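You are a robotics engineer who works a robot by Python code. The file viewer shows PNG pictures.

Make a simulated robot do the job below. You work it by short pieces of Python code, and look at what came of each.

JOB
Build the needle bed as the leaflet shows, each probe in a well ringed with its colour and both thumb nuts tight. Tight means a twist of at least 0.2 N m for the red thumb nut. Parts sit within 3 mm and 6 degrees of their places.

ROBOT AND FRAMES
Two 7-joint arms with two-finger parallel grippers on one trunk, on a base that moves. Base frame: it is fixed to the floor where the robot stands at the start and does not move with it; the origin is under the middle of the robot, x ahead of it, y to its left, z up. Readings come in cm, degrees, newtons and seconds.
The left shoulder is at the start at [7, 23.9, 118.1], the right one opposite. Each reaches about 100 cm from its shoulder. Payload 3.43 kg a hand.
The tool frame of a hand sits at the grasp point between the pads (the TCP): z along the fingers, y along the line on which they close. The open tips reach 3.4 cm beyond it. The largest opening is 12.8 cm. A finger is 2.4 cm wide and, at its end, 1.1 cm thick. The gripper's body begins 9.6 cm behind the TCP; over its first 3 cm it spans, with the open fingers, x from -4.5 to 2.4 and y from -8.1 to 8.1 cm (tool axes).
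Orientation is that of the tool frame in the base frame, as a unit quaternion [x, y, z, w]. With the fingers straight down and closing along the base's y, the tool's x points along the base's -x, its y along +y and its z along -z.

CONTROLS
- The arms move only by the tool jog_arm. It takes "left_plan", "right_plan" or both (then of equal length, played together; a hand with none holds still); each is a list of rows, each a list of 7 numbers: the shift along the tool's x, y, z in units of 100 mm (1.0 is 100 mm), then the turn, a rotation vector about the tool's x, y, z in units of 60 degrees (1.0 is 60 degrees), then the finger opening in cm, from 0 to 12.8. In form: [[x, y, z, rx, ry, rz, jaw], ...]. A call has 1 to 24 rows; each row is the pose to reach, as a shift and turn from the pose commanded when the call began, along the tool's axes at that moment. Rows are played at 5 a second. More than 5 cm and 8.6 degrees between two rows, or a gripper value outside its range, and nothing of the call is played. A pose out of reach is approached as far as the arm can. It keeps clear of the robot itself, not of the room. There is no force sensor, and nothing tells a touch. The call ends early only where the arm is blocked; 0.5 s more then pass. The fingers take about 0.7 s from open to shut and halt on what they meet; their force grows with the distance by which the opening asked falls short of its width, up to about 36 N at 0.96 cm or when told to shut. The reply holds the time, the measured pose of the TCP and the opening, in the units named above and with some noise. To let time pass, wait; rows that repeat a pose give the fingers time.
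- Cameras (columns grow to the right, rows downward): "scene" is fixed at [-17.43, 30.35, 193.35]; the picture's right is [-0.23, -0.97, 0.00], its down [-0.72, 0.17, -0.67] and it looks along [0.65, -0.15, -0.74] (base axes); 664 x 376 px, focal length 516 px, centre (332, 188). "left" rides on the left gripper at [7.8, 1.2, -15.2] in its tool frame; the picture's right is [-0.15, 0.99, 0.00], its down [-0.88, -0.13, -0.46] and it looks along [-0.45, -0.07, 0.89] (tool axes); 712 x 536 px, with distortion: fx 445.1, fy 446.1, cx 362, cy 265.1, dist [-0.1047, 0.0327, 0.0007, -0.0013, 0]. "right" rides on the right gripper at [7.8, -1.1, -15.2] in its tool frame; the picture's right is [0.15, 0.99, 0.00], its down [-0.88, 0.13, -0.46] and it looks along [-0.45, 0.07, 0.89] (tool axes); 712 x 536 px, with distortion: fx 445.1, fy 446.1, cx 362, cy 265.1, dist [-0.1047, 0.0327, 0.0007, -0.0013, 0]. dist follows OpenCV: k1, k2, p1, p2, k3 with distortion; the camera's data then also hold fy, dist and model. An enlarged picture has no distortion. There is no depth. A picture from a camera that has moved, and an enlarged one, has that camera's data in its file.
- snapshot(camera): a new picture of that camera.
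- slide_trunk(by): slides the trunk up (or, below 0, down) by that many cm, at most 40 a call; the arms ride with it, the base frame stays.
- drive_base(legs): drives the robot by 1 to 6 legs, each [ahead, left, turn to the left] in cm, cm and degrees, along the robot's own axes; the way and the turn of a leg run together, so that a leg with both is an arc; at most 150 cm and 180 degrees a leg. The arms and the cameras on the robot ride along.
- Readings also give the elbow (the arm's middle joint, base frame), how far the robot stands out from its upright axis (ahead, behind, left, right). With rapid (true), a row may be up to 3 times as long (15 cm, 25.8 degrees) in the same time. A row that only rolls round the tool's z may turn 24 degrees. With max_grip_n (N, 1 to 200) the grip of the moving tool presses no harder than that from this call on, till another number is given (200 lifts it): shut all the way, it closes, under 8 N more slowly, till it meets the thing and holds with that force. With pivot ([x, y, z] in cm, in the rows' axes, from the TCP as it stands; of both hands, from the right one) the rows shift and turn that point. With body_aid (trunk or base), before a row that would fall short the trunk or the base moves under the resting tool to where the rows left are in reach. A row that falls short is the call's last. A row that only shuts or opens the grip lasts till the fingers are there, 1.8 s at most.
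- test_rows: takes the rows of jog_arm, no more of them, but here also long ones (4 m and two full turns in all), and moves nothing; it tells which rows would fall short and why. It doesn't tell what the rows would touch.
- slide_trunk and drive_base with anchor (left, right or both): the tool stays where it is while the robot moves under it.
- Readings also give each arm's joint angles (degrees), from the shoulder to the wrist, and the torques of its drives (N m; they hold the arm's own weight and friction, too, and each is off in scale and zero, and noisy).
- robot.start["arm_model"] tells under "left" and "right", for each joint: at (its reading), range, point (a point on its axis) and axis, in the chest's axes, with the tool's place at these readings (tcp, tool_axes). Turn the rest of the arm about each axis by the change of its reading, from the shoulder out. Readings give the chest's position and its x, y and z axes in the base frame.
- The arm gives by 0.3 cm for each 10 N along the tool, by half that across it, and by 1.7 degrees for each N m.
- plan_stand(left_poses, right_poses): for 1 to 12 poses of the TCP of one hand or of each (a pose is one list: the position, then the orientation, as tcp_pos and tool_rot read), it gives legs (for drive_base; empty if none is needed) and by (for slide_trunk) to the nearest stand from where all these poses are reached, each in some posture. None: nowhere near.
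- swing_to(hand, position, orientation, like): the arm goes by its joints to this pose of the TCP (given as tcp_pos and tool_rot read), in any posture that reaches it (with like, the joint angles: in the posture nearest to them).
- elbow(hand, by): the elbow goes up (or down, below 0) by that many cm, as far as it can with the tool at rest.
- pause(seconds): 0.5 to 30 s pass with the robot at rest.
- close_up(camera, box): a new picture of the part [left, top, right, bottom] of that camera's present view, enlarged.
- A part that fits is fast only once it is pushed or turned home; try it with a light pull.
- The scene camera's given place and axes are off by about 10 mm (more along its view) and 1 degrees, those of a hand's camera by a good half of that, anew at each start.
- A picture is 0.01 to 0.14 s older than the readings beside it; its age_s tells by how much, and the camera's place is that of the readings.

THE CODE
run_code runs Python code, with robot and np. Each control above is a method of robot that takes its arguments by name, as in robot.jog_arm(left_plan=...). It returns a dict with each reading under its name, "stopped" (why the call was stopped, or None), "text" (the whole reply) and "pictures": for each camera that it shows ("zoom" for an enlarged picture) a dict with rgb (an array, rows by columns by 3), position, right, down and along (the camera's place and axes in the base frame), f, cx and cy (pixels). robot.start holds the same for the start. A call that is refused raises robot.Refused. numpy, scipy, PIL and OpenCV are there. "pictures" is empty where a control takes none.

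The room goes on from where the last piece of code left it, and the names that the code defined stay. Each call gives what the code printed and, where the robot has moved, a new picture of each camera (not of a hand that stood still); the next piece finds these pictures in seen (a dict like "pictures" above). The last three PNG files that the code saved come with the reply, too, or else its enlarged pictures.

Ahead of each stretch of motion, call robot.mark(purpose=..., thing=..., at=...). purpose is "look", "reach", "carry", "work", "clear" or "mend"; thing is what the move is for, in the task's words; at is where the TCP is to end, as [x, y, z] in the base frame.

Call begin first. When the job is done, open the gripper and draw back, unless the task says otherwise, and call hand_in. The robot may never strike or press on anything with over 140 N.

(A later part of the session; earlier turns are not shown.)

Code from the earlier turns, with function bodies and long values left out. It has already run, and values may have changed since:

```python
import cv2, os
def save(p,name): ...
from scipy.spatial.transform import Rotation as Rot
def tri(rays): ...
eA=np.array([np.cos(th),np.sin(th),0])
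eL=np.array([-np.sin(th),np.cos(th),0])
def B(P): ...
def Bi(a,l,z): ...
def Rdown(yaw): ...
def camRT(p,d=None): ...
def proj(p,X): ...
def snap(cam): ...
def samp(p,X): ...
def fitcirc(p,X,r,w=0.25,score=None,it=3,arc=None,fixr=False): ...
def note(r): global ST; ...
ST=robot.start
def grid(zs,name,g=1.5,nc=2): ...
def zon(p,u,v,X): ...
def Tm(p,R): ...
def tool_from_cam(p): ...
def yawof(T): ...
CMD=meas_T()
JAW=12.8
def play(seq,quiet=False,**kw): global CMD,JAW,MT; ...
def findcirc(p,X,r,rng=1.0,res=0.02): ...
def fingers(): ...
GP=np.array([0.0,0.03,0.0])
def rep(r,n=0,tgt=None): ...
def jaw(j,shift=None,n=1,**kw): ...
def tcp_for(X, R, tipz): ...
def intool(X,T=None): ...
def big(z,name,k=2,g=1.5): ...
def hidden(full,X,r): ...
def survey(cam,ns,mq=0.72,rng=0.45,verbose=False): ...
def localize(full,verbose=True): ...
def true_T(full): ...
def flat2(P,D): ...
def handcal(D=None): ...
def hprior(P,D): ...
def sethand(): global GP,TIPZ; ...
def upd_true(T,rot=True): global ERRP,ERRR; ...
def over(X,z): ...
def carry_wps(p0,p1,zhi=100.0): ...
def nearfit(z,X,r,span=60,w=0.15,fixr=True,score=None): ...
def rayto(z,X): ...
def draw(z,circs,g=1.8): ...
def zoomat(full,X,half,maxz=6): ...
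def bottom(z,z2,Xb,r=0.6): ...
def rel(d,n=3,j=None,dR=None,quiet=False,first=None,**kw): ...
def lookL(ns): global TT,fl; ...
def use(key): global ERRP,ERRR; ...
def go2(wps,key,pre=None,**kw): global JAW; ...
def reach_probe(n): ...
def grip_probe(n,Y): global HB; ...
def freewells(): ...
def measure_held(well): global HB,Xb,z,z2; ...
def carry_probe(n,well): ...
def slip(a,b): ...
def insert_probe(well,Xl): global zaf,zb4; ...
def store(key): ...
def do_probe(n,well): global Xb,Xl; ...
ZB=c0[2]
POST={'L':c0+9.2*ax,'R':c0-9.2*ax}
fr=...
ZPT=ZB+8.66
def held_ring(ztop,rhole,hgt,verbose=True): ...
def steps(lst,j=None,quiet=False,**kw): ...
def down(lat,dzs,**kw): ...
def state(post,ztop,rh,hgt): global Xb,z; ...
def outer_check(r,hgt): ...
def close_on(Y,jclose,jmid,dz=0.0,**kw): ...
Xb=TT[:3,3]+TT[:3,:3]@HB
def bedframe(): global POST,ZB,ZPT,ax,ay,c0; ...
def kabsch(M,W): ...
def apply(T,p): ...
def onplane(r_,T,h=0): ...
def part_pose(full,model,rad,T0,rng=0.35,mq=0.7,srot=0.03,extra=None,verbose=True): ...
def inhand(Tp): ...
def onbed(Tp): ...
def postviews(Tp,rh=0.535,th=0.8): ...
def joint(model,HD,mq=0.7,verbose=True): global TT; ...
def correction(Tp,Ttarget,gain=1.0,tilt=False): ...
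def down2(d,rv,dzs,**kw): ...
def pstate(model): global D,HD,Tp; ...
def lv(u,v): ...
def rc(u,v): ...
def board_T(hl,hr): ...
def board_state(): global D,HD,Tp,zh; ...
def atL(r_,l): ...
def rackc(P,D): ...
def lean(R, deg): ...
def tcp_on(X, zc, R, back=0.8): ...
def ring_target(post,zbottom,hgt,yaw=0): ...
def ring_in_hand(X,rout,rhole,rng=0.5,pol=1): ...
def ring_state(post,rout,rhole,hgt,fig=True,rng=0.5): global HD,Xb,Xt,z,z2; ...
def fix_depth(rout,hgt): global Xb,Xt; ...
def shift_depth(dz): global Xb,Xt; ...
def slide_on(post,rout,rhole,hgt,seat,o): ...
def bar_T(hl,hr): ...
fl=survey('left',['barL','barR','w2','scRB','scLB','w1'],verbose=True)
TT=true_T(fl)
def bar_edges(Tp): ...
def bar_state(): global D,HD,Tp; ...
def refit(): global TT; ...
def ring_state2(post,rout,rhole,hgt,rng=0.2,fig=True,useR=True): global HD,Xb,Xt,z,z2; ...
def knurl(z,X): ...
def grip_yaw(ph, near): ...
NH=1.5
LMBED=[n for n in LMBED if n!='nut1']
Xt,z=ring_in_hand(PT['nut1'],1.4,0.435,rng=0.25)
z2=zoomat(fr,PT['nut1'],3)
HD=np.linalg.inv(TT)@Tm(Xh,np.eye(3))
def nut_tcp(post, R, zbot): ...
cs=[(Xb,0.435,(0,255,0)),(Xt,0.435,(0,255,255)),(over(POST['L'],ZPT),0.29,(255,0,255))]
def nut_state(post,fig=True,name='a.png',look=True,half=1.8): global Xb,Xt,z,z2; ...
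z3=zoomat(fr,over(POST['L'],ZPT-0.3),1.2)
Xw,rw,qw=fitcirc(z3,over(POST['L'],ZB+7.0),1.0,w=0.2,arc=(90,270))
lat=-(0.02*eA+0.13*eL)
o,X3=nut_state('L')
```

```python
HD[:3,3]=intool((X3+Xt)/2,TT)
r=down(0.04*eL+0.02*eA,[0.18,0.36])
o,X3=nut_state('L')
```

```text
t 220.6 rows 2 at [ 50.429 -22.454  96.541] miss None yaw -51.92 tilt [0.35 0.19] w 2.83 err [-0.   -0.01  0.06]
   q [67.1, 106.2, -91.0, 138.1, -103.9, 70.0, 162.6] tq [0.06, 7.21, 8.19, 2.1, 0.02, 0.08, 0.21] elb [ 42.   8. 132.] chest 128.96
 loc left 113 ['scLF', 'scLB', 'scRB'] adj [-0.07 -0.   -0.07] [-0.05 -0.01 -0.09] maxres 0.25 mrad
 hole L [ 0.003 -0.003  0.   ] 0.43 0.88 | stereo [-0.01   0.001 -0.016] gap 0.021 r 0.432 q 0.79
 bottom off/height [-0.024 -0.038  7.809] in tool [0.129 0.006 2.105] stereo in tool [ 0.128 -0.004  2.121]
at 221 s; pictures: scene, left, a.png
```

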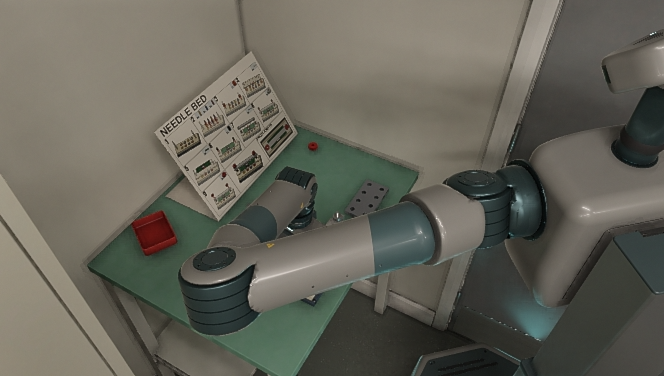

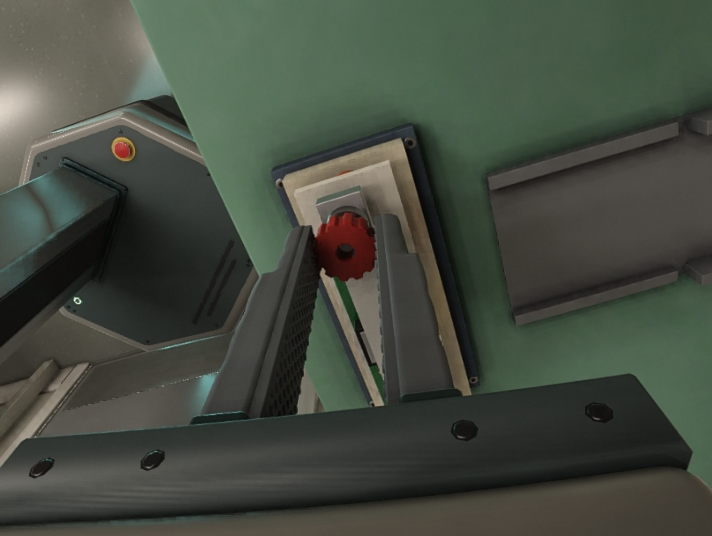

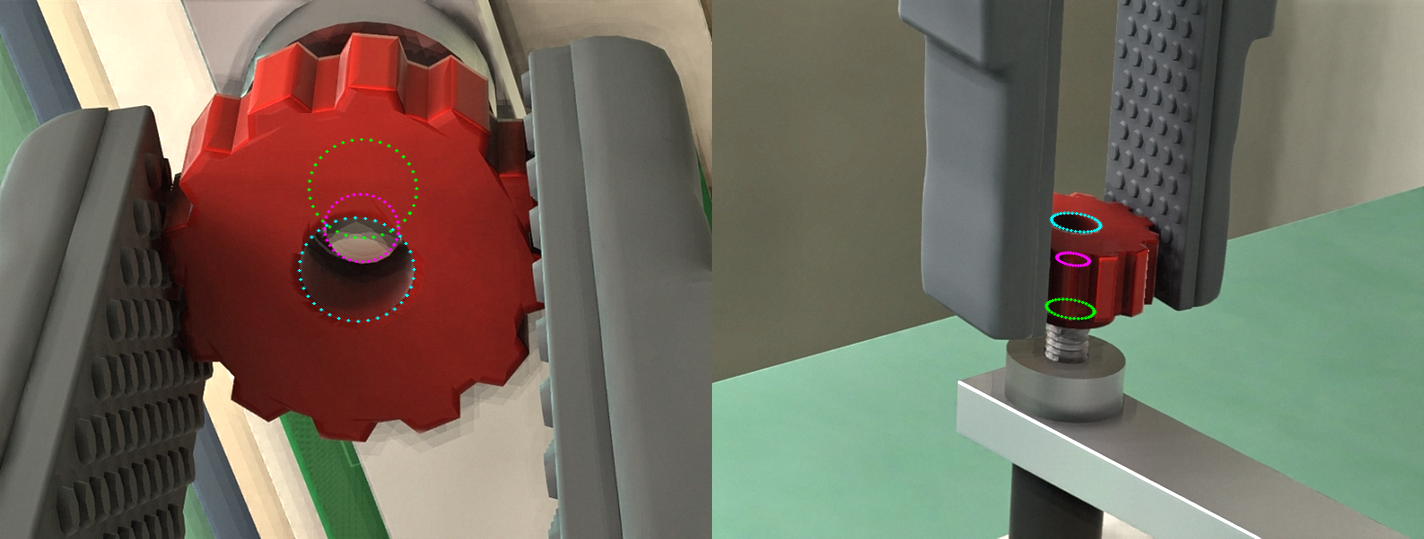

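```python
HD[:3,3]=intool((X3+Xt)/2,TT)
def nut_z(post,zguess):
    X=over(POST[post],zguess); zz=zoomat(fr,X-[0,0,0.9],1.8)
    Xr,r_,q=fitcirc(zz,X,0.435,w=0.25); Xr,r_,q=fitcirc(zz,Xr,0.435,w=0.1)
    u,v=proj(zz,Xr); h=zon(zz,u,v,POST[post])
    return h-NH-ZB,r_,q,zz
print(nut_z('L',Xt[2])[:3])
r=down(0.02*eL+0.01*eA,[0.2,0.4])
o,X3=nut_state('L'); print(nut_z('L',Xt[2])[:3])
```

```text
(np.float64(7.765966205301737), np.float64(0.43505689401625086), 0.7222222222222222)
t 221.4 rows 2 at [ 50.32  -22.435  96.123] miss None yaw -52.03 tilt [0.33 0.1 ] w 2.82 err [-0.12 -0.01  0.04]
   q [66.9, 106.2, -91.4, 137.8, -104.2, 69.5, 162.4] tq [-0.21, 7.74, 7.15, 1.41, 0.33, 0.33, 0.05] elb [ 42.   8. 132.] chest 128.97
 loc left 114 ['scLF', 'scLB', 'scRB'] adj [0.02 0.02 0.03] [ 0.03 -0.05  0.02] maxres 0.12 mrad
 hole L [0.012 0.009 0.   ] 0.428 0.9 | stereo [-0.004 -0.002 -0.011] gap 0.007 r 0.43 q 0.72
 bottom off/height [0.006 0.016 7.483] in tool [0.139 0.011 2.113] stereo in tool [0.136 0.007 2.124]
(np.float64(7.471581335393111), np.float64(0.429687053758957), 0.7555555555555555)
at 221 s; pictures: scene, left, a.png
```

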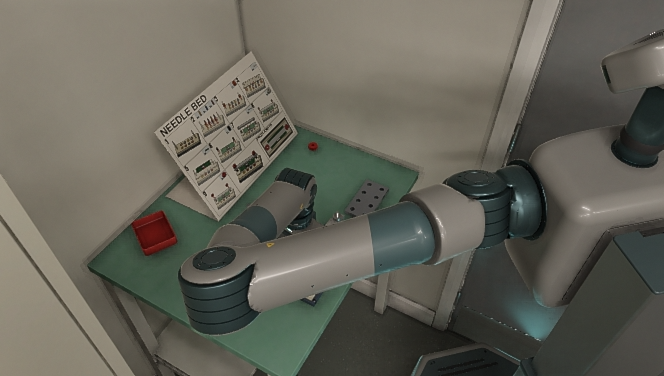

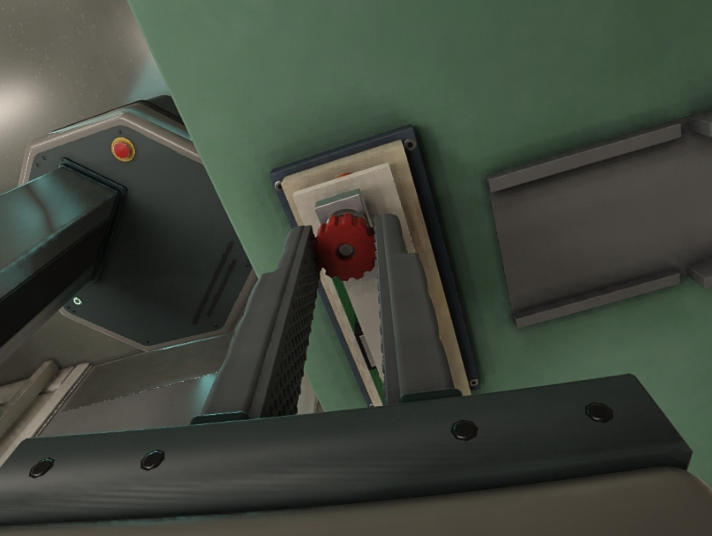

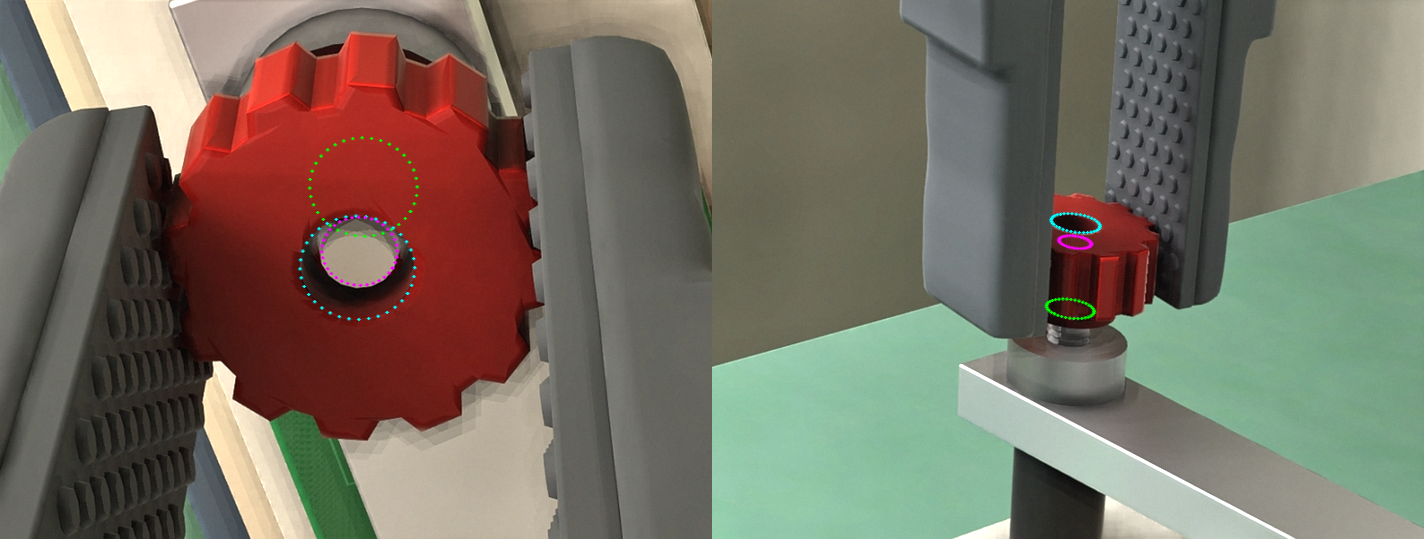

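```python
HD[:3,3]=intool((X3+Xt)/2,TT)
r=down(np.zeros(3),[0.25])
o,X3=nut_state('L'); print(nut_z('L',Xt[2])[:3])
```

```text
t 222.0 rows 1 at [ 50.312 -22.437  96.125] miss None yaw -52.07 tilt [0.32 0.09] w 2.82 err [-0.13 -0.02  0.29]
   q [66.8, 106.2, -91.4, 137.7, -104.2, 69.4, 162.3] tq [-1.57, 7.38, 4.53, 2.55, 0.64, 0.35, 0.07] elb [ 42.   8. 132.] chest 128.98
 loc left 115 ['scLF', 'scLB', 'scRB'] adj [0.01 0.03 0.03] [ 0.05 -0.06  0.02] maxres 0.27 mrad
 hole L [-0.001  0.001  0.   ] 0.427 0.89 | stereo [ 0.001 -0.007 -0.009] gap 0.007 r 0.428 q 0.84
 bottom off/height [-0.005  0.02   7.478] in tool [0.139 0.008 2.119] stereo in tool [0.132 0.01  2.128]
(np.float64(7.472361375940139), np.float64(0.4270103176640289), 0.7777777777777778)
at 222 s; pictures: scene, a.png
```

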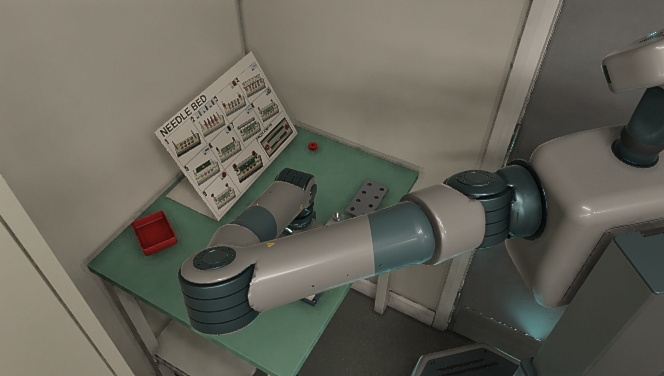

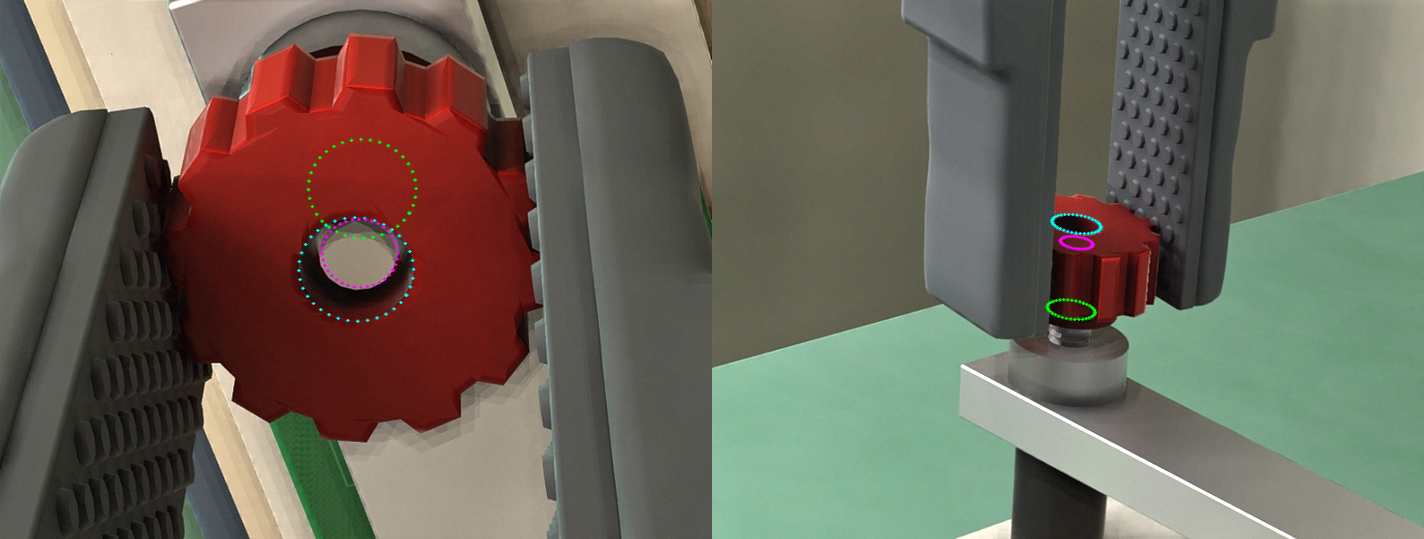

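```python
def ramp(deg,step=22.0,ease=1.5):
    for N in range(1,60):
        k=np.arange(N)+0.5; sp=np.minimum(1,np.minimum(k,N-k)/ease) if ease else np.ones(N)
        if sp.sum()*step>=abs(deg)-1e-6: break
    return np.cumsum(sp)/sp.sum()*deg
def playrows(rows,**kw):
    global CMD,JAW,MT
    r=note(robot.jog_arm(left_plan=[[float(x) for x in w] for w in rows],**kw))
    w=rows[-1]; D=Tm(np.array(w[:3])*10,Rot.from_rotvec(np.radians(np.array(w[3:6])*60)))
    if 'pivot' in kw:
        pv=np.array(kw['pivot']); D[:3,3]+=pv-D[:3,:3]@pv
    CMD=CMD@D; JAW=w[6]; p=snap('left'); MT=tool_from_cam(p)
    if r['stopped']:
        print('STOPPED',r['stopped'],r['text'][:400]); CMD=MT.copy(); raise RuntimeError('stopped')
    return r
def turn_rows(deg,dz,piv,j,step=22.0,ease=1.5):
    rows=[]; piv=np.array([piv[0],piv[1],0.])
    for a in ramp(deg,step,ease):
        s=piv-Rot.from_euler('z',a,degrees=True).apply(piv)+[0,0,dz*a/deg]
        rows.append([*(s/10),0,0,a/60,j])
    return rows
PIV=HD[:3,3].copy(); print(PIV)
robot.mark(purpose='work',thing='red thumb nut',at=[float(x) for x in TT[:3,3]-[0,0,0.45]])
rows=turn_rows(120,0.0,PIV,JAW); print(np.round(rows,3))
try:
    r=playrows(rows); rep(r,len(rows))
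    o,X3=nut_state('L'); print(nut_z('L',Xt[2])[:3])
except robot.Refused as e: print('refused',e)
```

```text
[0.124 0.021 2.119]
[[ 0.    -0.002  0.     0.     0.     0.118  1.8  ]
 [ 0.002 -0.006  0.     0.     0.     0.471  1.8  ]
 [ 0.006 -0.009  0.     0.     0.     0.824  1.8  ]
 [ 0.01  -0.01   0.     0.     0.     1.176  1.8  ]
 [ 0.015 -0.01   0.     0.     0.     1.529  1.8  ]
 [ 0.019 -0.009  0.     0.     0.     1.882  1.8  ]
 [ 0.02  -0.008  0.     0.     0.     2.     1.8  ]]
t 224.1 rows 7 at [ 50.354 -22.146  96.155] miss None yaw -171.8 tilt [ 0.33 -0.45] w 2.82 err [-0.05  0.06  0.32]
   q [61.8, 106.7, -87.8, 137.7, -104.0, 67.1, 42.4] tq [-1.26, 9.7, 5.52, 0.8, 0.28, 0.58, 0.04] elb [ 42.   8. 133.] chest 128.87
 loc left 116 ['scLB'] adj [-0.01 -0.03 -0.01] [-0.04 -0.02  0.01] maxres 0.01 mrad
 hole L [-0.051  0.024  0.   ] 0.452 0.64 | stereo [-0.069  0.1   -0.026] gap 0.197 r 0.47 q 0.48
 bottom off/height [-0.029  0.018  7.469] in tool [0.083 0.023 2.118] stereo in tool [-0.033 -0.011  2.143]
(np.float64(7.445588745390651), np.float64(0.4771692969313314), 0.5)
at 224 s; pictures: scene, left, a.png
```

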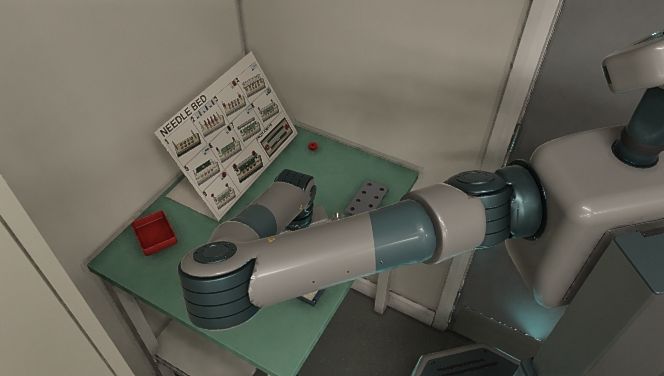

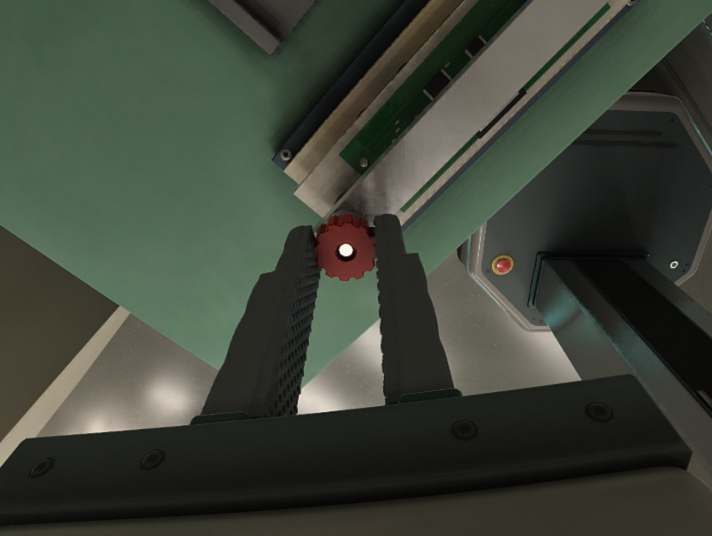

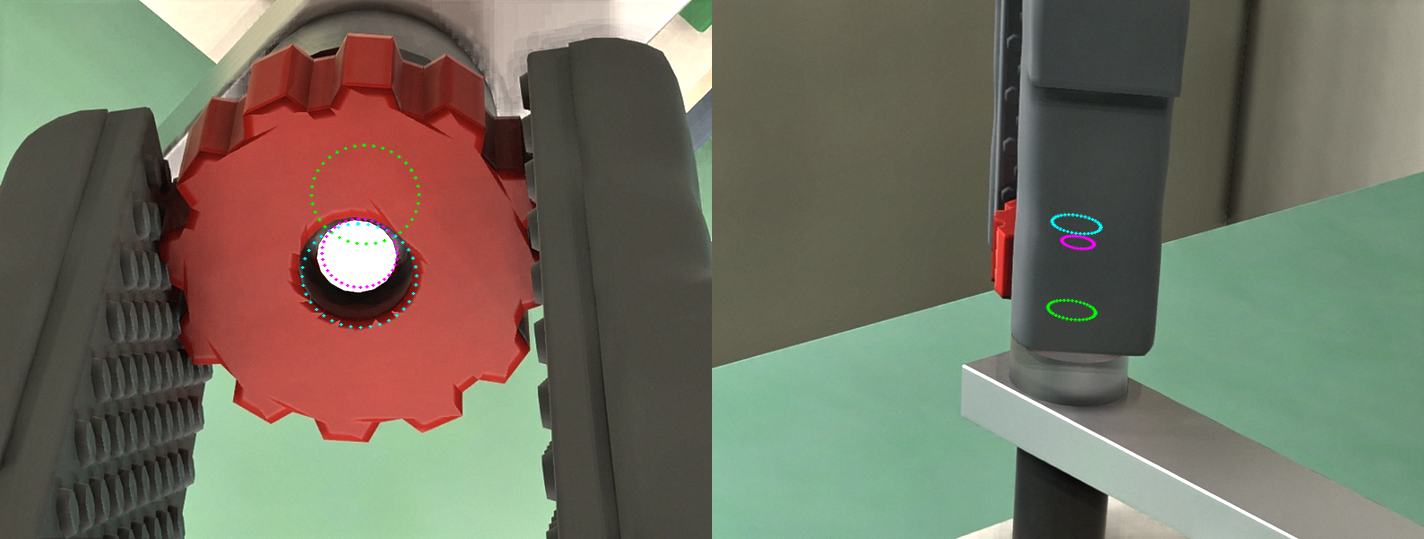

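```python
print(ST["left joints allow a turn about the tool's z of"])
rows=turn_rows(210,0.0,PIV,JAW,step=23.5)
r=playrows(rows); rep(r,len(rows)); print(r["left joints allow a turn about the tool's z of"])
o,X3=nut_state('L'); print(nut_z('L',Xt[2])[:3])
```

```text
[210.0, -130.0]
t 226.9 rows 11 at [ 50.415 -22.442  96.126] miss None yaw -21.62 tilt [ 0.1  -0.24] w 2.82 err [-0.09 -0.02  0.29]
   q [50.2, 106.5, -79.1, 137.4, -104.2, 63.3, -166.0] tq [-0.28, 11.78, 6.16, 1.86, 0.22, 0.08, -0.04] elb [ 43.   7. 135.] chest 129.09
[0.0, -340.0]
 loc left 117 ['scLF', 'scLB'] adj [ 0.03  0.02 -0.1 ] [ 0.08  0.01 -0.09] maxres 0.16 mrad
 hole L [-0.004 -0.001  0.   ] 0.43 0.87 | stereo [ 0.061 -0.058  0.015] gap 0.167 r 0.468 q 0.52
 bottom off/height [0.007 0.008 7.345] in tool [0.138 0.005 2.119] stereo in tool [0.062 0.042 2.104]
(np.float64(7.2794816567043625), np.float64(0.42815773365423415), 0.5)
at 227 s; pictures: scene, left, a.png
```

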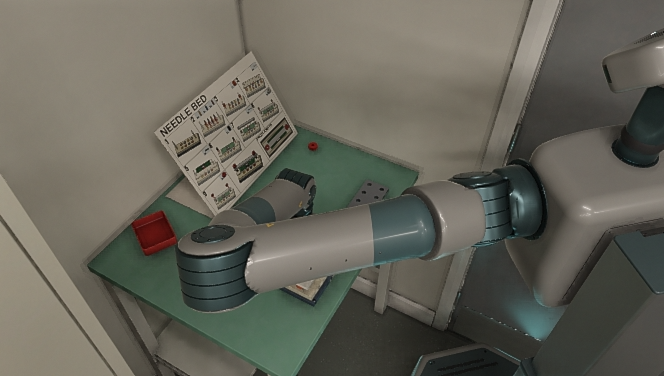

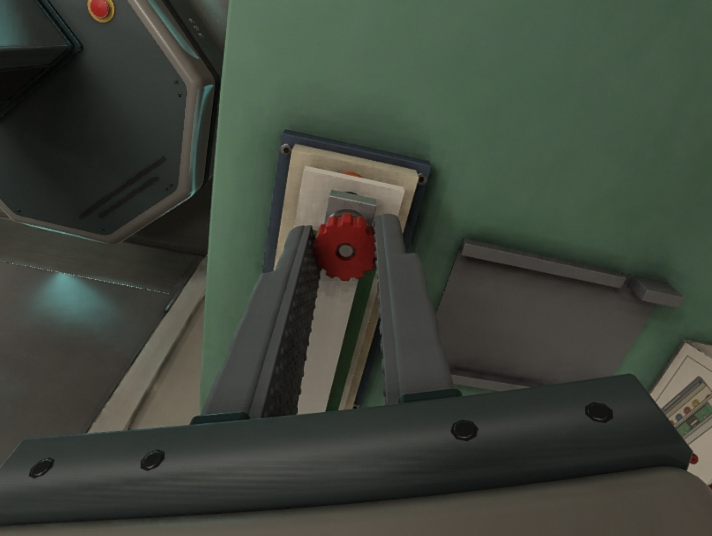

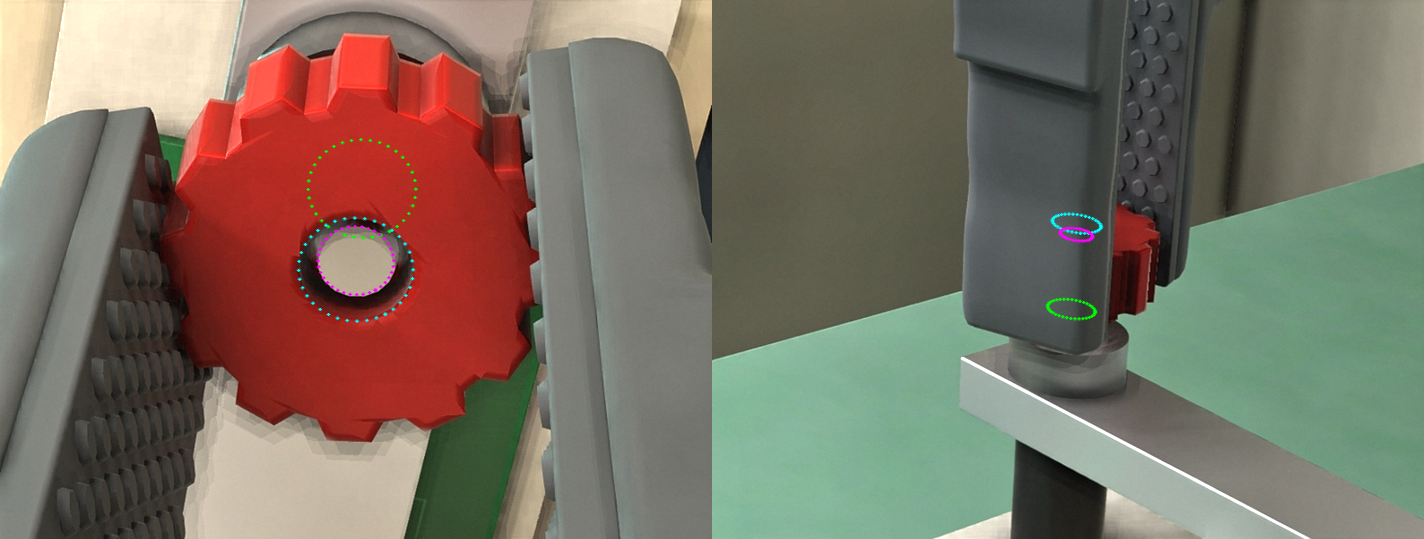

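```python
print(B(TT[:3,3]),B(CMD[:3,3]))
def unwind(deg,ptarget,jopen=4.0,step=23.5):
    # open, then roll back by deg while the commanded TCP goes to ptarget (base frame)
    s=CMD[:3,:3].T@(np.asarray(ptarget)-CMD[:3,3])
    rows=[[0,0,0,0,0,0,jopen]]
    for a in ramp(deg,step,1.5): rows.append([*(s*a/deg/10),0,0,-a/60,jopen])
    r=playrows(rows); rep(r,len(rows)); return r
ECMD=Bi(-0.07,0.01,0.03)-Bi(0,0,0)      # true minus commanded, free air, yaw 308
pt=over(POST['L'],ZB+7.35+NH+2.15)-Rdown(308).apply(GP)-ECMD
print(B(pt))
r=unwind(330,pt)
print(r["left joints allow a turn about the tool's z of"])
lookL(LMBED); h,r_,q,zz=nut_z('L',ZB+8.85); print(h,r_,q)
Xn=over(POST['L'],ZB+h+NH); print('nut in tool',intool(Xn,TT)-GP)
z=zoomat(fl,Xn,2.2); print('knurl',knurl(z,Xn),'yaw',yawof(TT), 'grip yaw',grip_yaw(knurl(z,Xn)[0],yawof(TT)))
grid([draw(z,[(Xn,0.435,(0,255,255))],1.8),draw(zz,[(Xn,0.435,(0,255,255))],1.8)],'a.png',g=1)
```

```text
[ 50.443 -22.408  96.023] [ 50.508 -22.424  95.833]
[ 50.477 -22.3    96.029]
t 231.0 rows 17 at [ 50.186 -22.361  96.083] miss None yaw -52.05 tilt [0.01 0.13] w 4.03 err [-0.29 -0.06  0.05]
   q [65.9, 106.3, -90.3, 137.8, -103.5, 69.4, 162.2] tq [-0.03, 7.77, 8.41, 0.96, -0.09, 0.15, 0.13] elb [ 42.   8. 132.] chest 128.62
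[330.0, -10.0]
 loc left 118 ['scLF', 'scLB'] adj [ 0.03 -0.02 -0.05] [ 0.04 -0.04 -0.02] maxres 0.07 mrad
7.344836725081876 0.4281875074052373 0.8555555555555555
nut in tool [0.111 0.165 2.129]
knurl (np.float64(27.406472855483788), np.float64(0.45505374739774723)) yaw -52.07051624886065 grip yaw -47.593527144516216
at 231 s; pictures: scene, left, a.png
```

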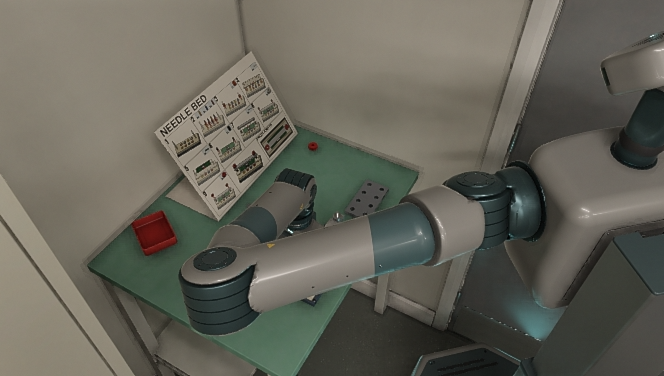

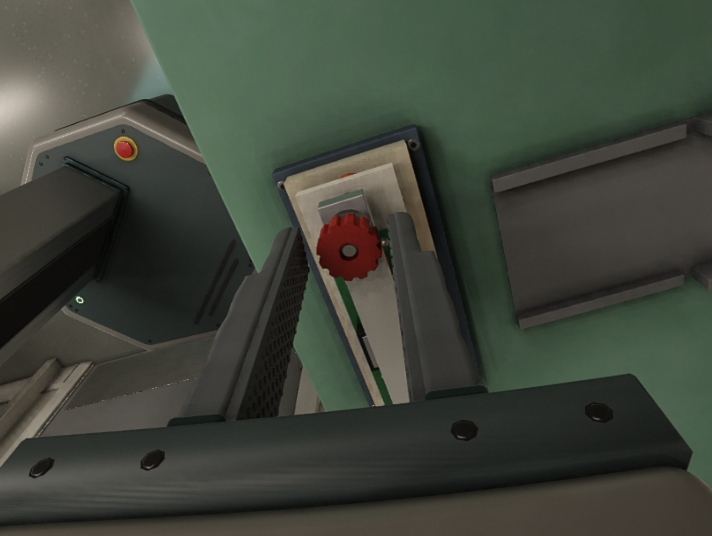

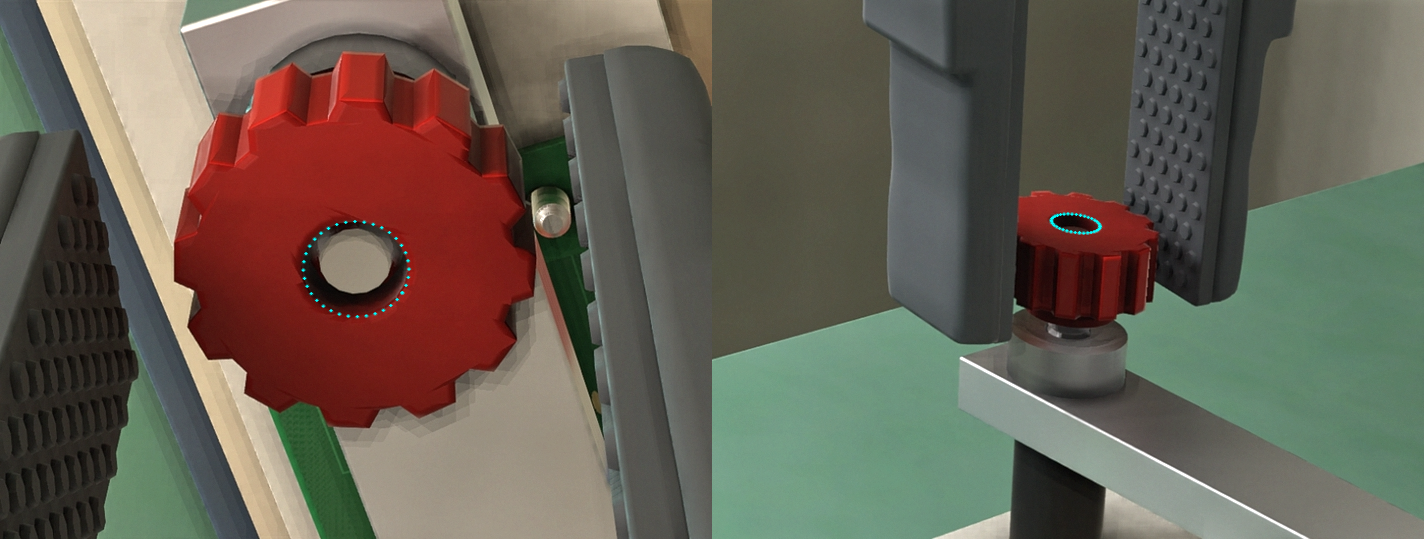

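```python
def stroke(Y,deg,dz,jclose=1.8,jmid=3.3,step=23.5,k=0.85):
    s=np.array([k*Y[0],k*Y[1],0.0]); rows=[]
    if np.linalg.norm(s)>0.06: rows.append([*(s/10),0,0,0,jmid])
    else: s=s*0
    rows.append([*(s/10),0,0,0,jclose])
    for a in ramp(deg,step,1.5): rows.append([*((s+[0,0,dz*a/deg])/10),0,0,a/60,jclose])
    r=playrows(rows); rep(r,len(rows)); print(r["left joints allow a turn about the tool's z of"]); return r
Y=intool(Xn,TT)-GP
r=stroke(Y,330,0.15)
lookL(LMBED); 
def post_in_nut(post):
    # hole and post tip as the hand camera sees them
    Xp=over(POST[post],ZPT); zz=zoomat(fl,Xp,1.8)
    X1=findcirc(zz,Xp,0.29,0.15); Xq,rq,qq=fitcirc(zz,X1,0.29,w=0.05)
    print(' post tip',B(Xq-Xp).round(3),round(rq,3),round(qq,2),'in tool',(intool(Xq,TT)-GP).round(3))
    return zz
zz=post_in_nut('L'); z2=zoomat(fr,over(POST['L'],ZB+7.6),1.8)
grid([zz,z2],'a.png',g=1.8)
```

```text
t 235.4 rows 18 at [ 50.443 -22.397  96.017] miss None yaw -21.88 tilt [0.09 0.04] w 2.82 err [-0.19 -0.17  0.14]
   q [49.2, 106.3, -78.7, 137.2, -104.3, 63.2, -166.1] tq [1.58, 15.4, 8.29, -0.88, -1.0, 0.9, 0.09] elb [ 43.   7. 136.] chest 129.17
[0.0, -340.0]
 loc left 119 ['scLF', 'scLB'] adj [-0.01  0.01 -0.1 ] [ 0.02  0.05 -0.06] maxres 0.16 mrad
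 post tip [-0.006 -0.001  0.   ] 0.298 0.98 in tool [ 0.078 -0.001  2.187]
at 235 s; pictures: scene, left, a.png
```

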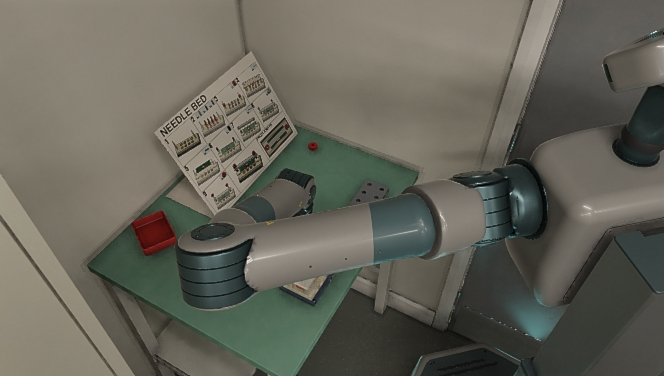

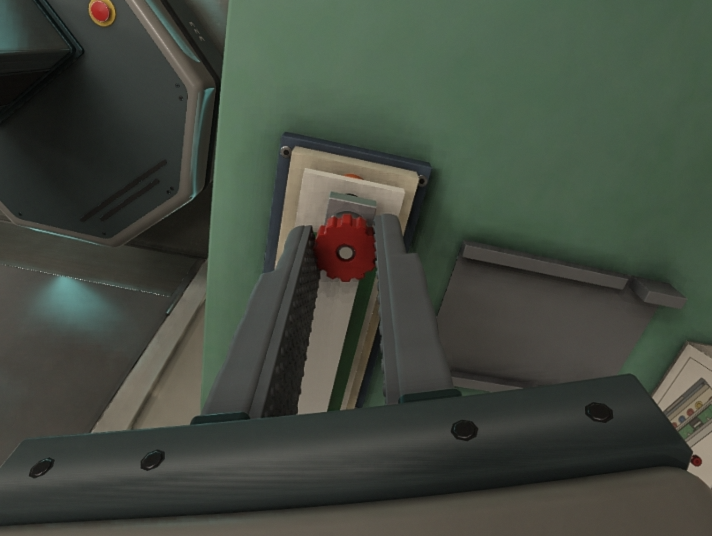

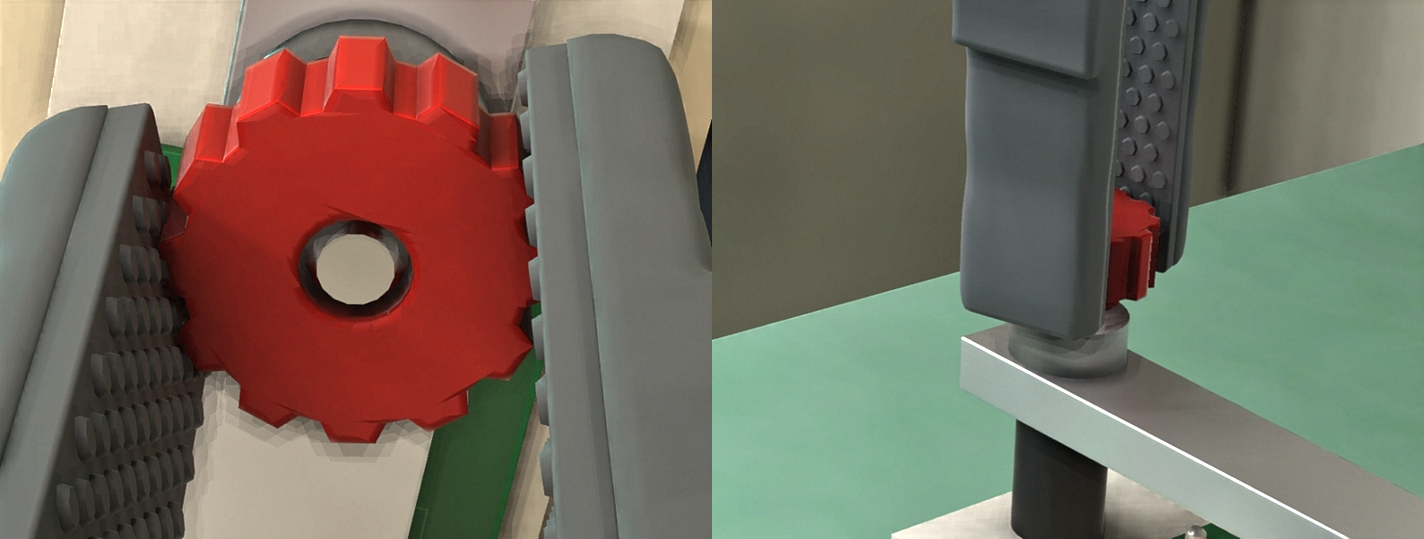

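```python
print(B(CMD[:3,3]))
pt=Bi(50.64,-22.24,ZB+7.22+NH+2.15-0.01)
r=unwind(330,pt)
def nut_look(post,hg):
    global Xn,Y,hN,phN
    lookL(LMBED); hN,r_,q,zz=nut_z(post,ZB+hg+NH); print(' height',round(hN,3),round(r_,3),round(q,2))
    Xn=over(POST[post],ZB+hN+NH); Y=intool(Xn,TT)-GP; print(' nut in tool',Y)
    z=zoomat(fl,Xn,2.2); phN=knurl(z,Xn)[0]; print(' knurl',round(phN,1),'yaw',round(yawof(TT),1),'grip yaw',round(grip_yaw(phN,yawof(TT)),1))
    z3=zoomat(fr,over(POST[post],ZB+7.5),1.0)
    grid([draw(z,[(Xn,0.435,(0,255,255))],1.8),draw(z3,[(Xn,0.435,(0,255,255))],1.8)],'a.png',g=1)
nut_look('L',7.22)
```

```text
[ 50.63  -22.229  95.88 ]
t 239.7 rows 17 at [ 50.593 -22.29   95.845] miss None yaw -51.95 tilt [-0.01  0.05] w 4.0 err [-0.05 -0.05 -0.07]
   q [67.7, 106.2, -92.3, 137.1, -103.8, 69.4, 161.5] tq [1.49, 7.73, 8.88, 0.89, -0.08, 0.29, 0.17] elb [ 42.   8. 132.] chest 128.88
 loc left 120 ['scLF', 'scLB'] adj [-0.05  0.03  0.03] [-0.02  0.06 -0.13] maxres 0.09 mrad
 height 7.186 0.323 0.82
 nut in tool [-0.063 -0.097  2.127]
 knurl 28.4 yaw -52.1 grip yaw -46.6
at 240 s; pictures: scene, left, a.png
```

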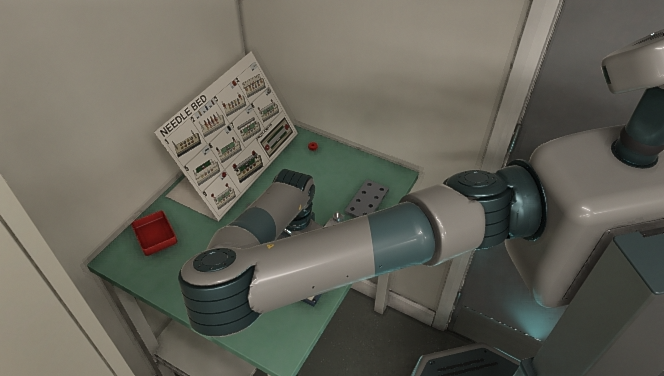

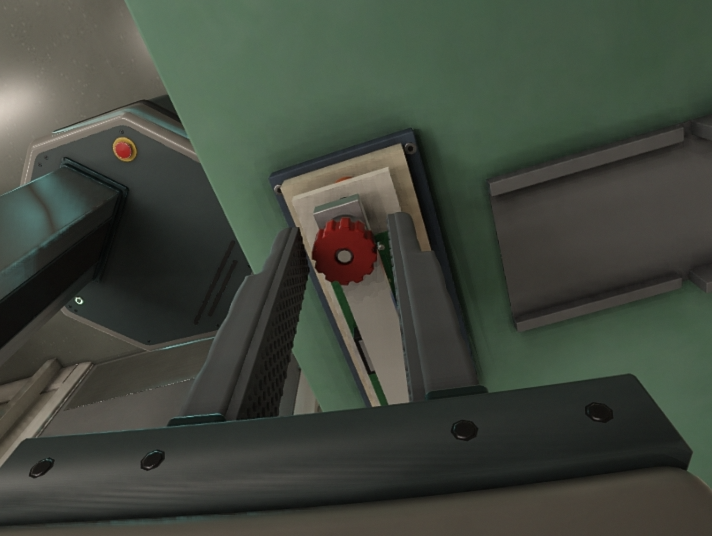

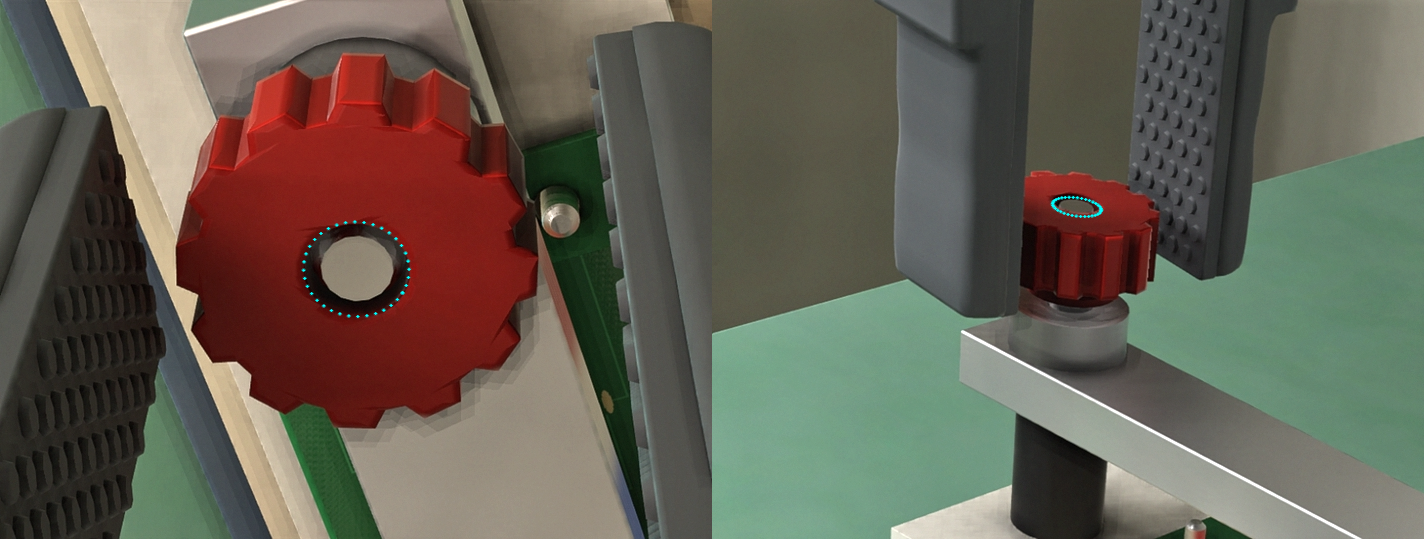

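```python
red=lambda I: np.clip((I[...,0]-I[...,1])/(I[...,0]+I[...,1]+20),-1,1)*100
redi=lambda I: I[...,0]-I[...,1]
def nut_z(post,zguess):
    X=over(POST[post],zguess); zz=zoomat(fr,X-[0,0,0.5],1.0)
    Xr,r_,q=fitcirc(zz,X,0.435,w=0.25,score=redi); Xr,r_,q=fitcirc(zz,Xr,0.435,w=0.1,score=redi)
    u,v=proj(zz,Xr); h=zon(zz,u,v,POST[post])
    return h-NH-ZB,r_,q,zz
for i in range(3): print(nut_z('L',ZB+8.71)[:3])
def hub_profile(post,rh,n=3):
    R,t=camRT(fr); d=t[:2]-POST[post][:2]; d/=np.linalg.norm(d); zs=np.arange(6.6,7.8,0.005); out=[]
    for i in range(n):
        zz=zoomat(fr,over(POST[post],ZB+7.4),1.0); I=0
        for a in np.radians(np.arange(-10,41,5)):
            e=np.array([d[0]*np.cos(a)-d[1]*np.sin(a),d[0]*np.sin(a)+d[1]*np.cos(a)])
            I=I+samp(zz,np.c_[np.tile(POST[post][:2]+rh*e,(len(zs),1)),ZB+zs])
        out.append(I/11)
    return zs,np.mean(out,0),zz
zs,I,zz=hub_profile('L',0.9)
for k in range(0,len(zs),6): print(round(zs[k],3),I[k].round(0))
x0,y0=proj(zz,over(POST['L'],ZB+7.3)); im=zz['rgb'][int(y0)-150:int(y0)+130,int(x0)-170:int(x0)+170]
save(cv2.resize(np.clip(im*2.2,0,255).astype(np.uint8),None,fx=3,fy=3,interpolation=cv2.INTER_CUBIC),'a.png')
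```

```text
(np.float64(7.246609321879731), np.float64(0.43436300197872973), 0.9555555555555556)
(np.float64(7.247313859870459), np.float64(0.43393631098212115), 0.9111111111111111)
(np.float64(7.245713698587522), np.float64(0.43345863409348784), 0.9111111111111111)
6.6 [60. 60. 57.]
6.63 [60. 60. 57.]
6.66 [60. 60. 57.]
6.69 [60. 60. 57.]
6.72 [61. 61. 58.]
6.75 [61. 61. 58.]
6.78 [61. 61. 58.]
6.81 [61. 61. 58.]
6.84 [61. 62. 59.]
6.87 [62. 62. 59.]
6.9 [66. 65. 63.]
6.93 [68. 65. 64.]
6.96 [59. 57. 55.]
6.99 [58. 55. 54.]
7.02 [52. 50. 49.]
7.05 [49. 47. 46.]
7.08 [46. 44. 43.]
7.11 [44. 42. 42.]
7.14 [46. 44. 43.]
7.17 [46. 44. 43.]
7.2 [38. 36. 35.]
7.23 [35. 33. 33.]
7.26 [35. 32. 31.]
7.29 [21. 14. 13.]
7.32 [18.  7.  6.]
7.35 [21.  8.  7.]
7.38 [23.  8.  7.]
7.41 [26.  8.  7.]
7.44 [33. 10.  9.]
7.47 [39. 11. 10.]
7.5 [44. 12. 11.]
7.53 [46. 12. 10.]
7.56 [48. 12. 11.]
7.59 [48. 13. 11.]
7.62 [48. 12. 11.]
7.65 [48. 12. 11.]
7.68 [47. 12. 10.]
7.71 [46. 11. 10.]
7.74 [46. 12. 10.]
7.77 [45. 11. 10.]
7.8 [46. 11. 10.]
at 240 s; pictures: a.png
```

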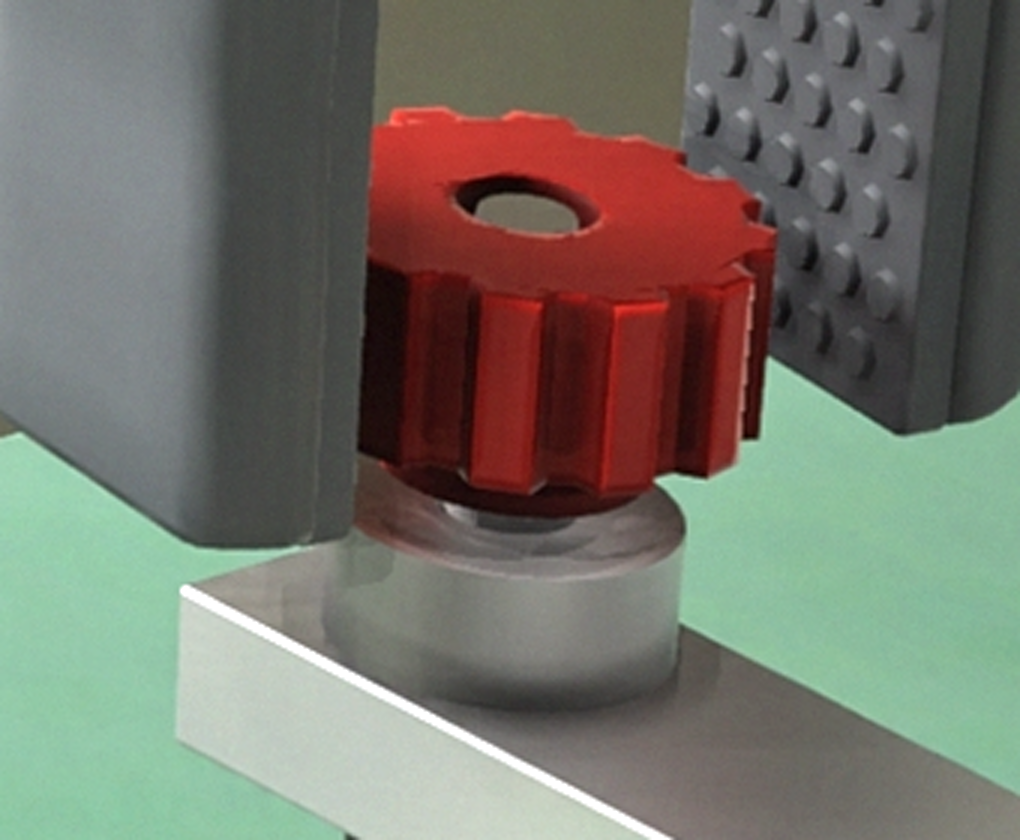

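```python
r=stroke(Y,330,0.12,k=1.0)
print(B(CMD[:3,3]))
lookL(LMBED); zz=post_in_nut('L')
if abs(r['left_joint torques'][6])<0.3:
    pt=Bi(50.55,-22.28,ZB+7.13+NH+2.15+0.02)
    r=unwind(330,pt); nut_look('L',7.13)
    zs,I,zz=hub_profile('L',0.9); s=red(I); print('hub edge',zs[np.argmax(s>0.5*(s[-40:].mean()*0.5))])
```

```text
t 244.3 rows 18 at [ 50.325 -22.224  95.817] miss None yaw -21.62 tilt [0.05 0.03] w 2.82 err [-0.21  0.06  0.02]
   q [48.1, 106.7, -77.5, 137.4, -103.9, 62.8, -165.9] tq [1.27, 13.52, 8.44, 1.05, -0.47, 0.05, 0.0] elb [ 43.   7. 136.] chest 128.79
[0.0, -340.0]
[ 50.535 -22.287  95.799]
 loc left 121 ['scLF', 'scLB'] adj [ 0.04 -0.04 -0.05] [ 0.01 -0.07 -0.01] maxres 0.1 mrad
 post tip [-0.009 -0.004  0.   ] 0.299 0.99 in tool [-0.027  0.002  2.057]
t 248.5 rows 17 at [ 50.491 -22.268  95.787] miss None yaw -52.01 tilt [0.09 0.07] w 4.04 err [-0.06  0.01 -0.07]
   q [67.8, 106.1, -92.5, 137.3, -104.1, 69.4, 161.9] tq [0.46, 7.22, 8.33, 0.54, -0.05, 0.12, 0.12] elb [ 42.   8. 132.] chest 128.84
 loc left 122 ['scLF', 'scLB'] adj [-0.03  0.    0.03] [-0.03  0.02 -0.06] maxres 0.05 mrad
 height 7.122 0.441 0.84
 nut in tool [-0.032 -0.034  2.134]
 knurl 29.8 yaw -52.1 grip yaw -45.2
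hub edge 7.174999999999987
at 249 s; pictures: scene, a.png
```

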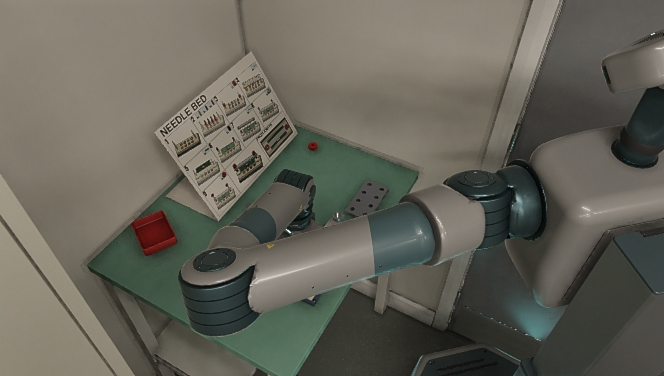

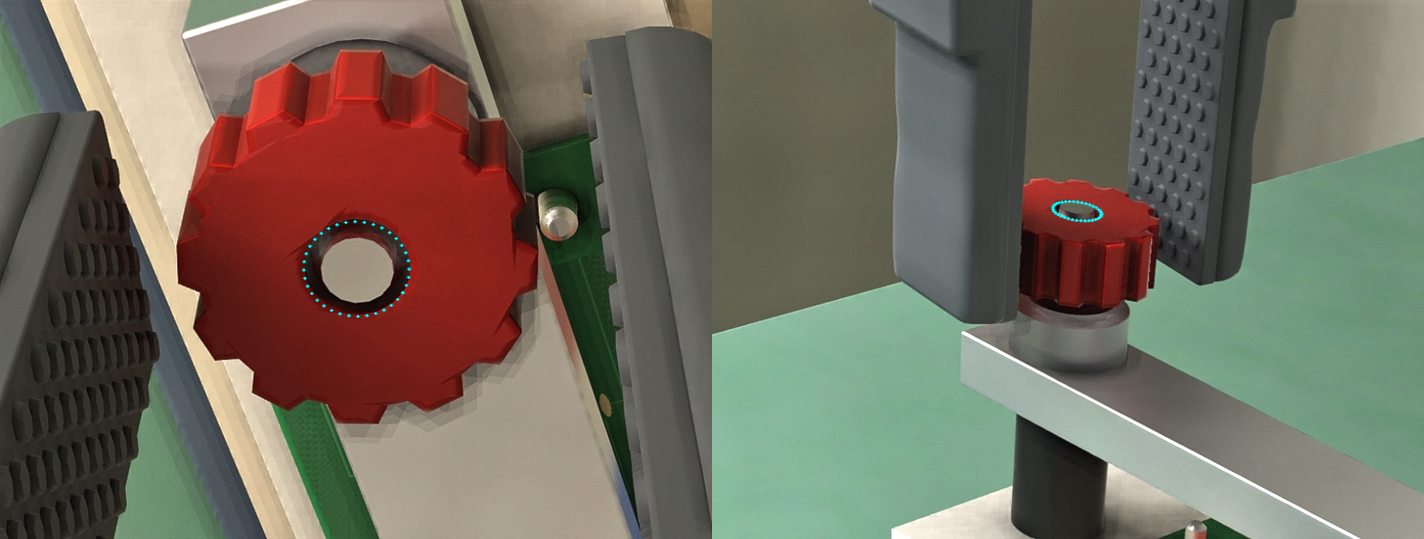

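```python
def tq7(n=8):
    # torque readings come with every reply; still pictures cost no motion
    v=[]
    for i in range(n):
        r=robot.snapshot(camera='scene')
        if 'left_joint torques' in r: v.append((r['left_joint torques'][6],r['left_joint angles'][6]))
    return np.array(v)
v=tq7(); print('idle',v.T if len(v) else None)
r=stroke(Y*0,300,0.11)
v=tq7(); print(v.T if len(v) else None)
print('yaw lag',yawof(MT)-yawof(CMD))
lookL(LMBED); zz=post_in_nut('L'); z2=zoomat(fr,over(POST['L'],ZB+7.5),1.0)
print('knurl',knurl(zz,over(POST['L'],ZB+8.52)),'yaw',yawof(TT))
grid([zz,z2],'a.png',g=1.8)
```

```text
idle None
t 252.6 rows 16 at [ 50.396 -22.374  95.837] miss None yaw 8.16 tilt [-0.13  0.  ] w 2.82 err [-0.15 -0.09  0.09]
   q [50.7, 106.4, -79.4, 137.2, -103.7, 64.0, -136.6] tq [1.68, 13.44, 8.46, -0.58, -0.83, -0.11, -0.09] elb [ 43.   7. 135.] chest 128.54
[30.0, -310.0]
None
yaw lag -0.08992879112826202
 loc left 123 ['scLF', 'scRF', 'hf0', 'hf1'] adj [-0.01  0.06 -0.07] [0.06 0.1  0.04] maxres 0.36 mrad
 post tip [0.011 0.    0.   ] 0.298 1.0 in tool [-0.042 -0.     2.038]
knurl (np.float64(29.496328151552987), np.float64(0.25342849135706796)) yaw 8.206489382788648
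at 253 s; pictures: scene, left, a.png
```

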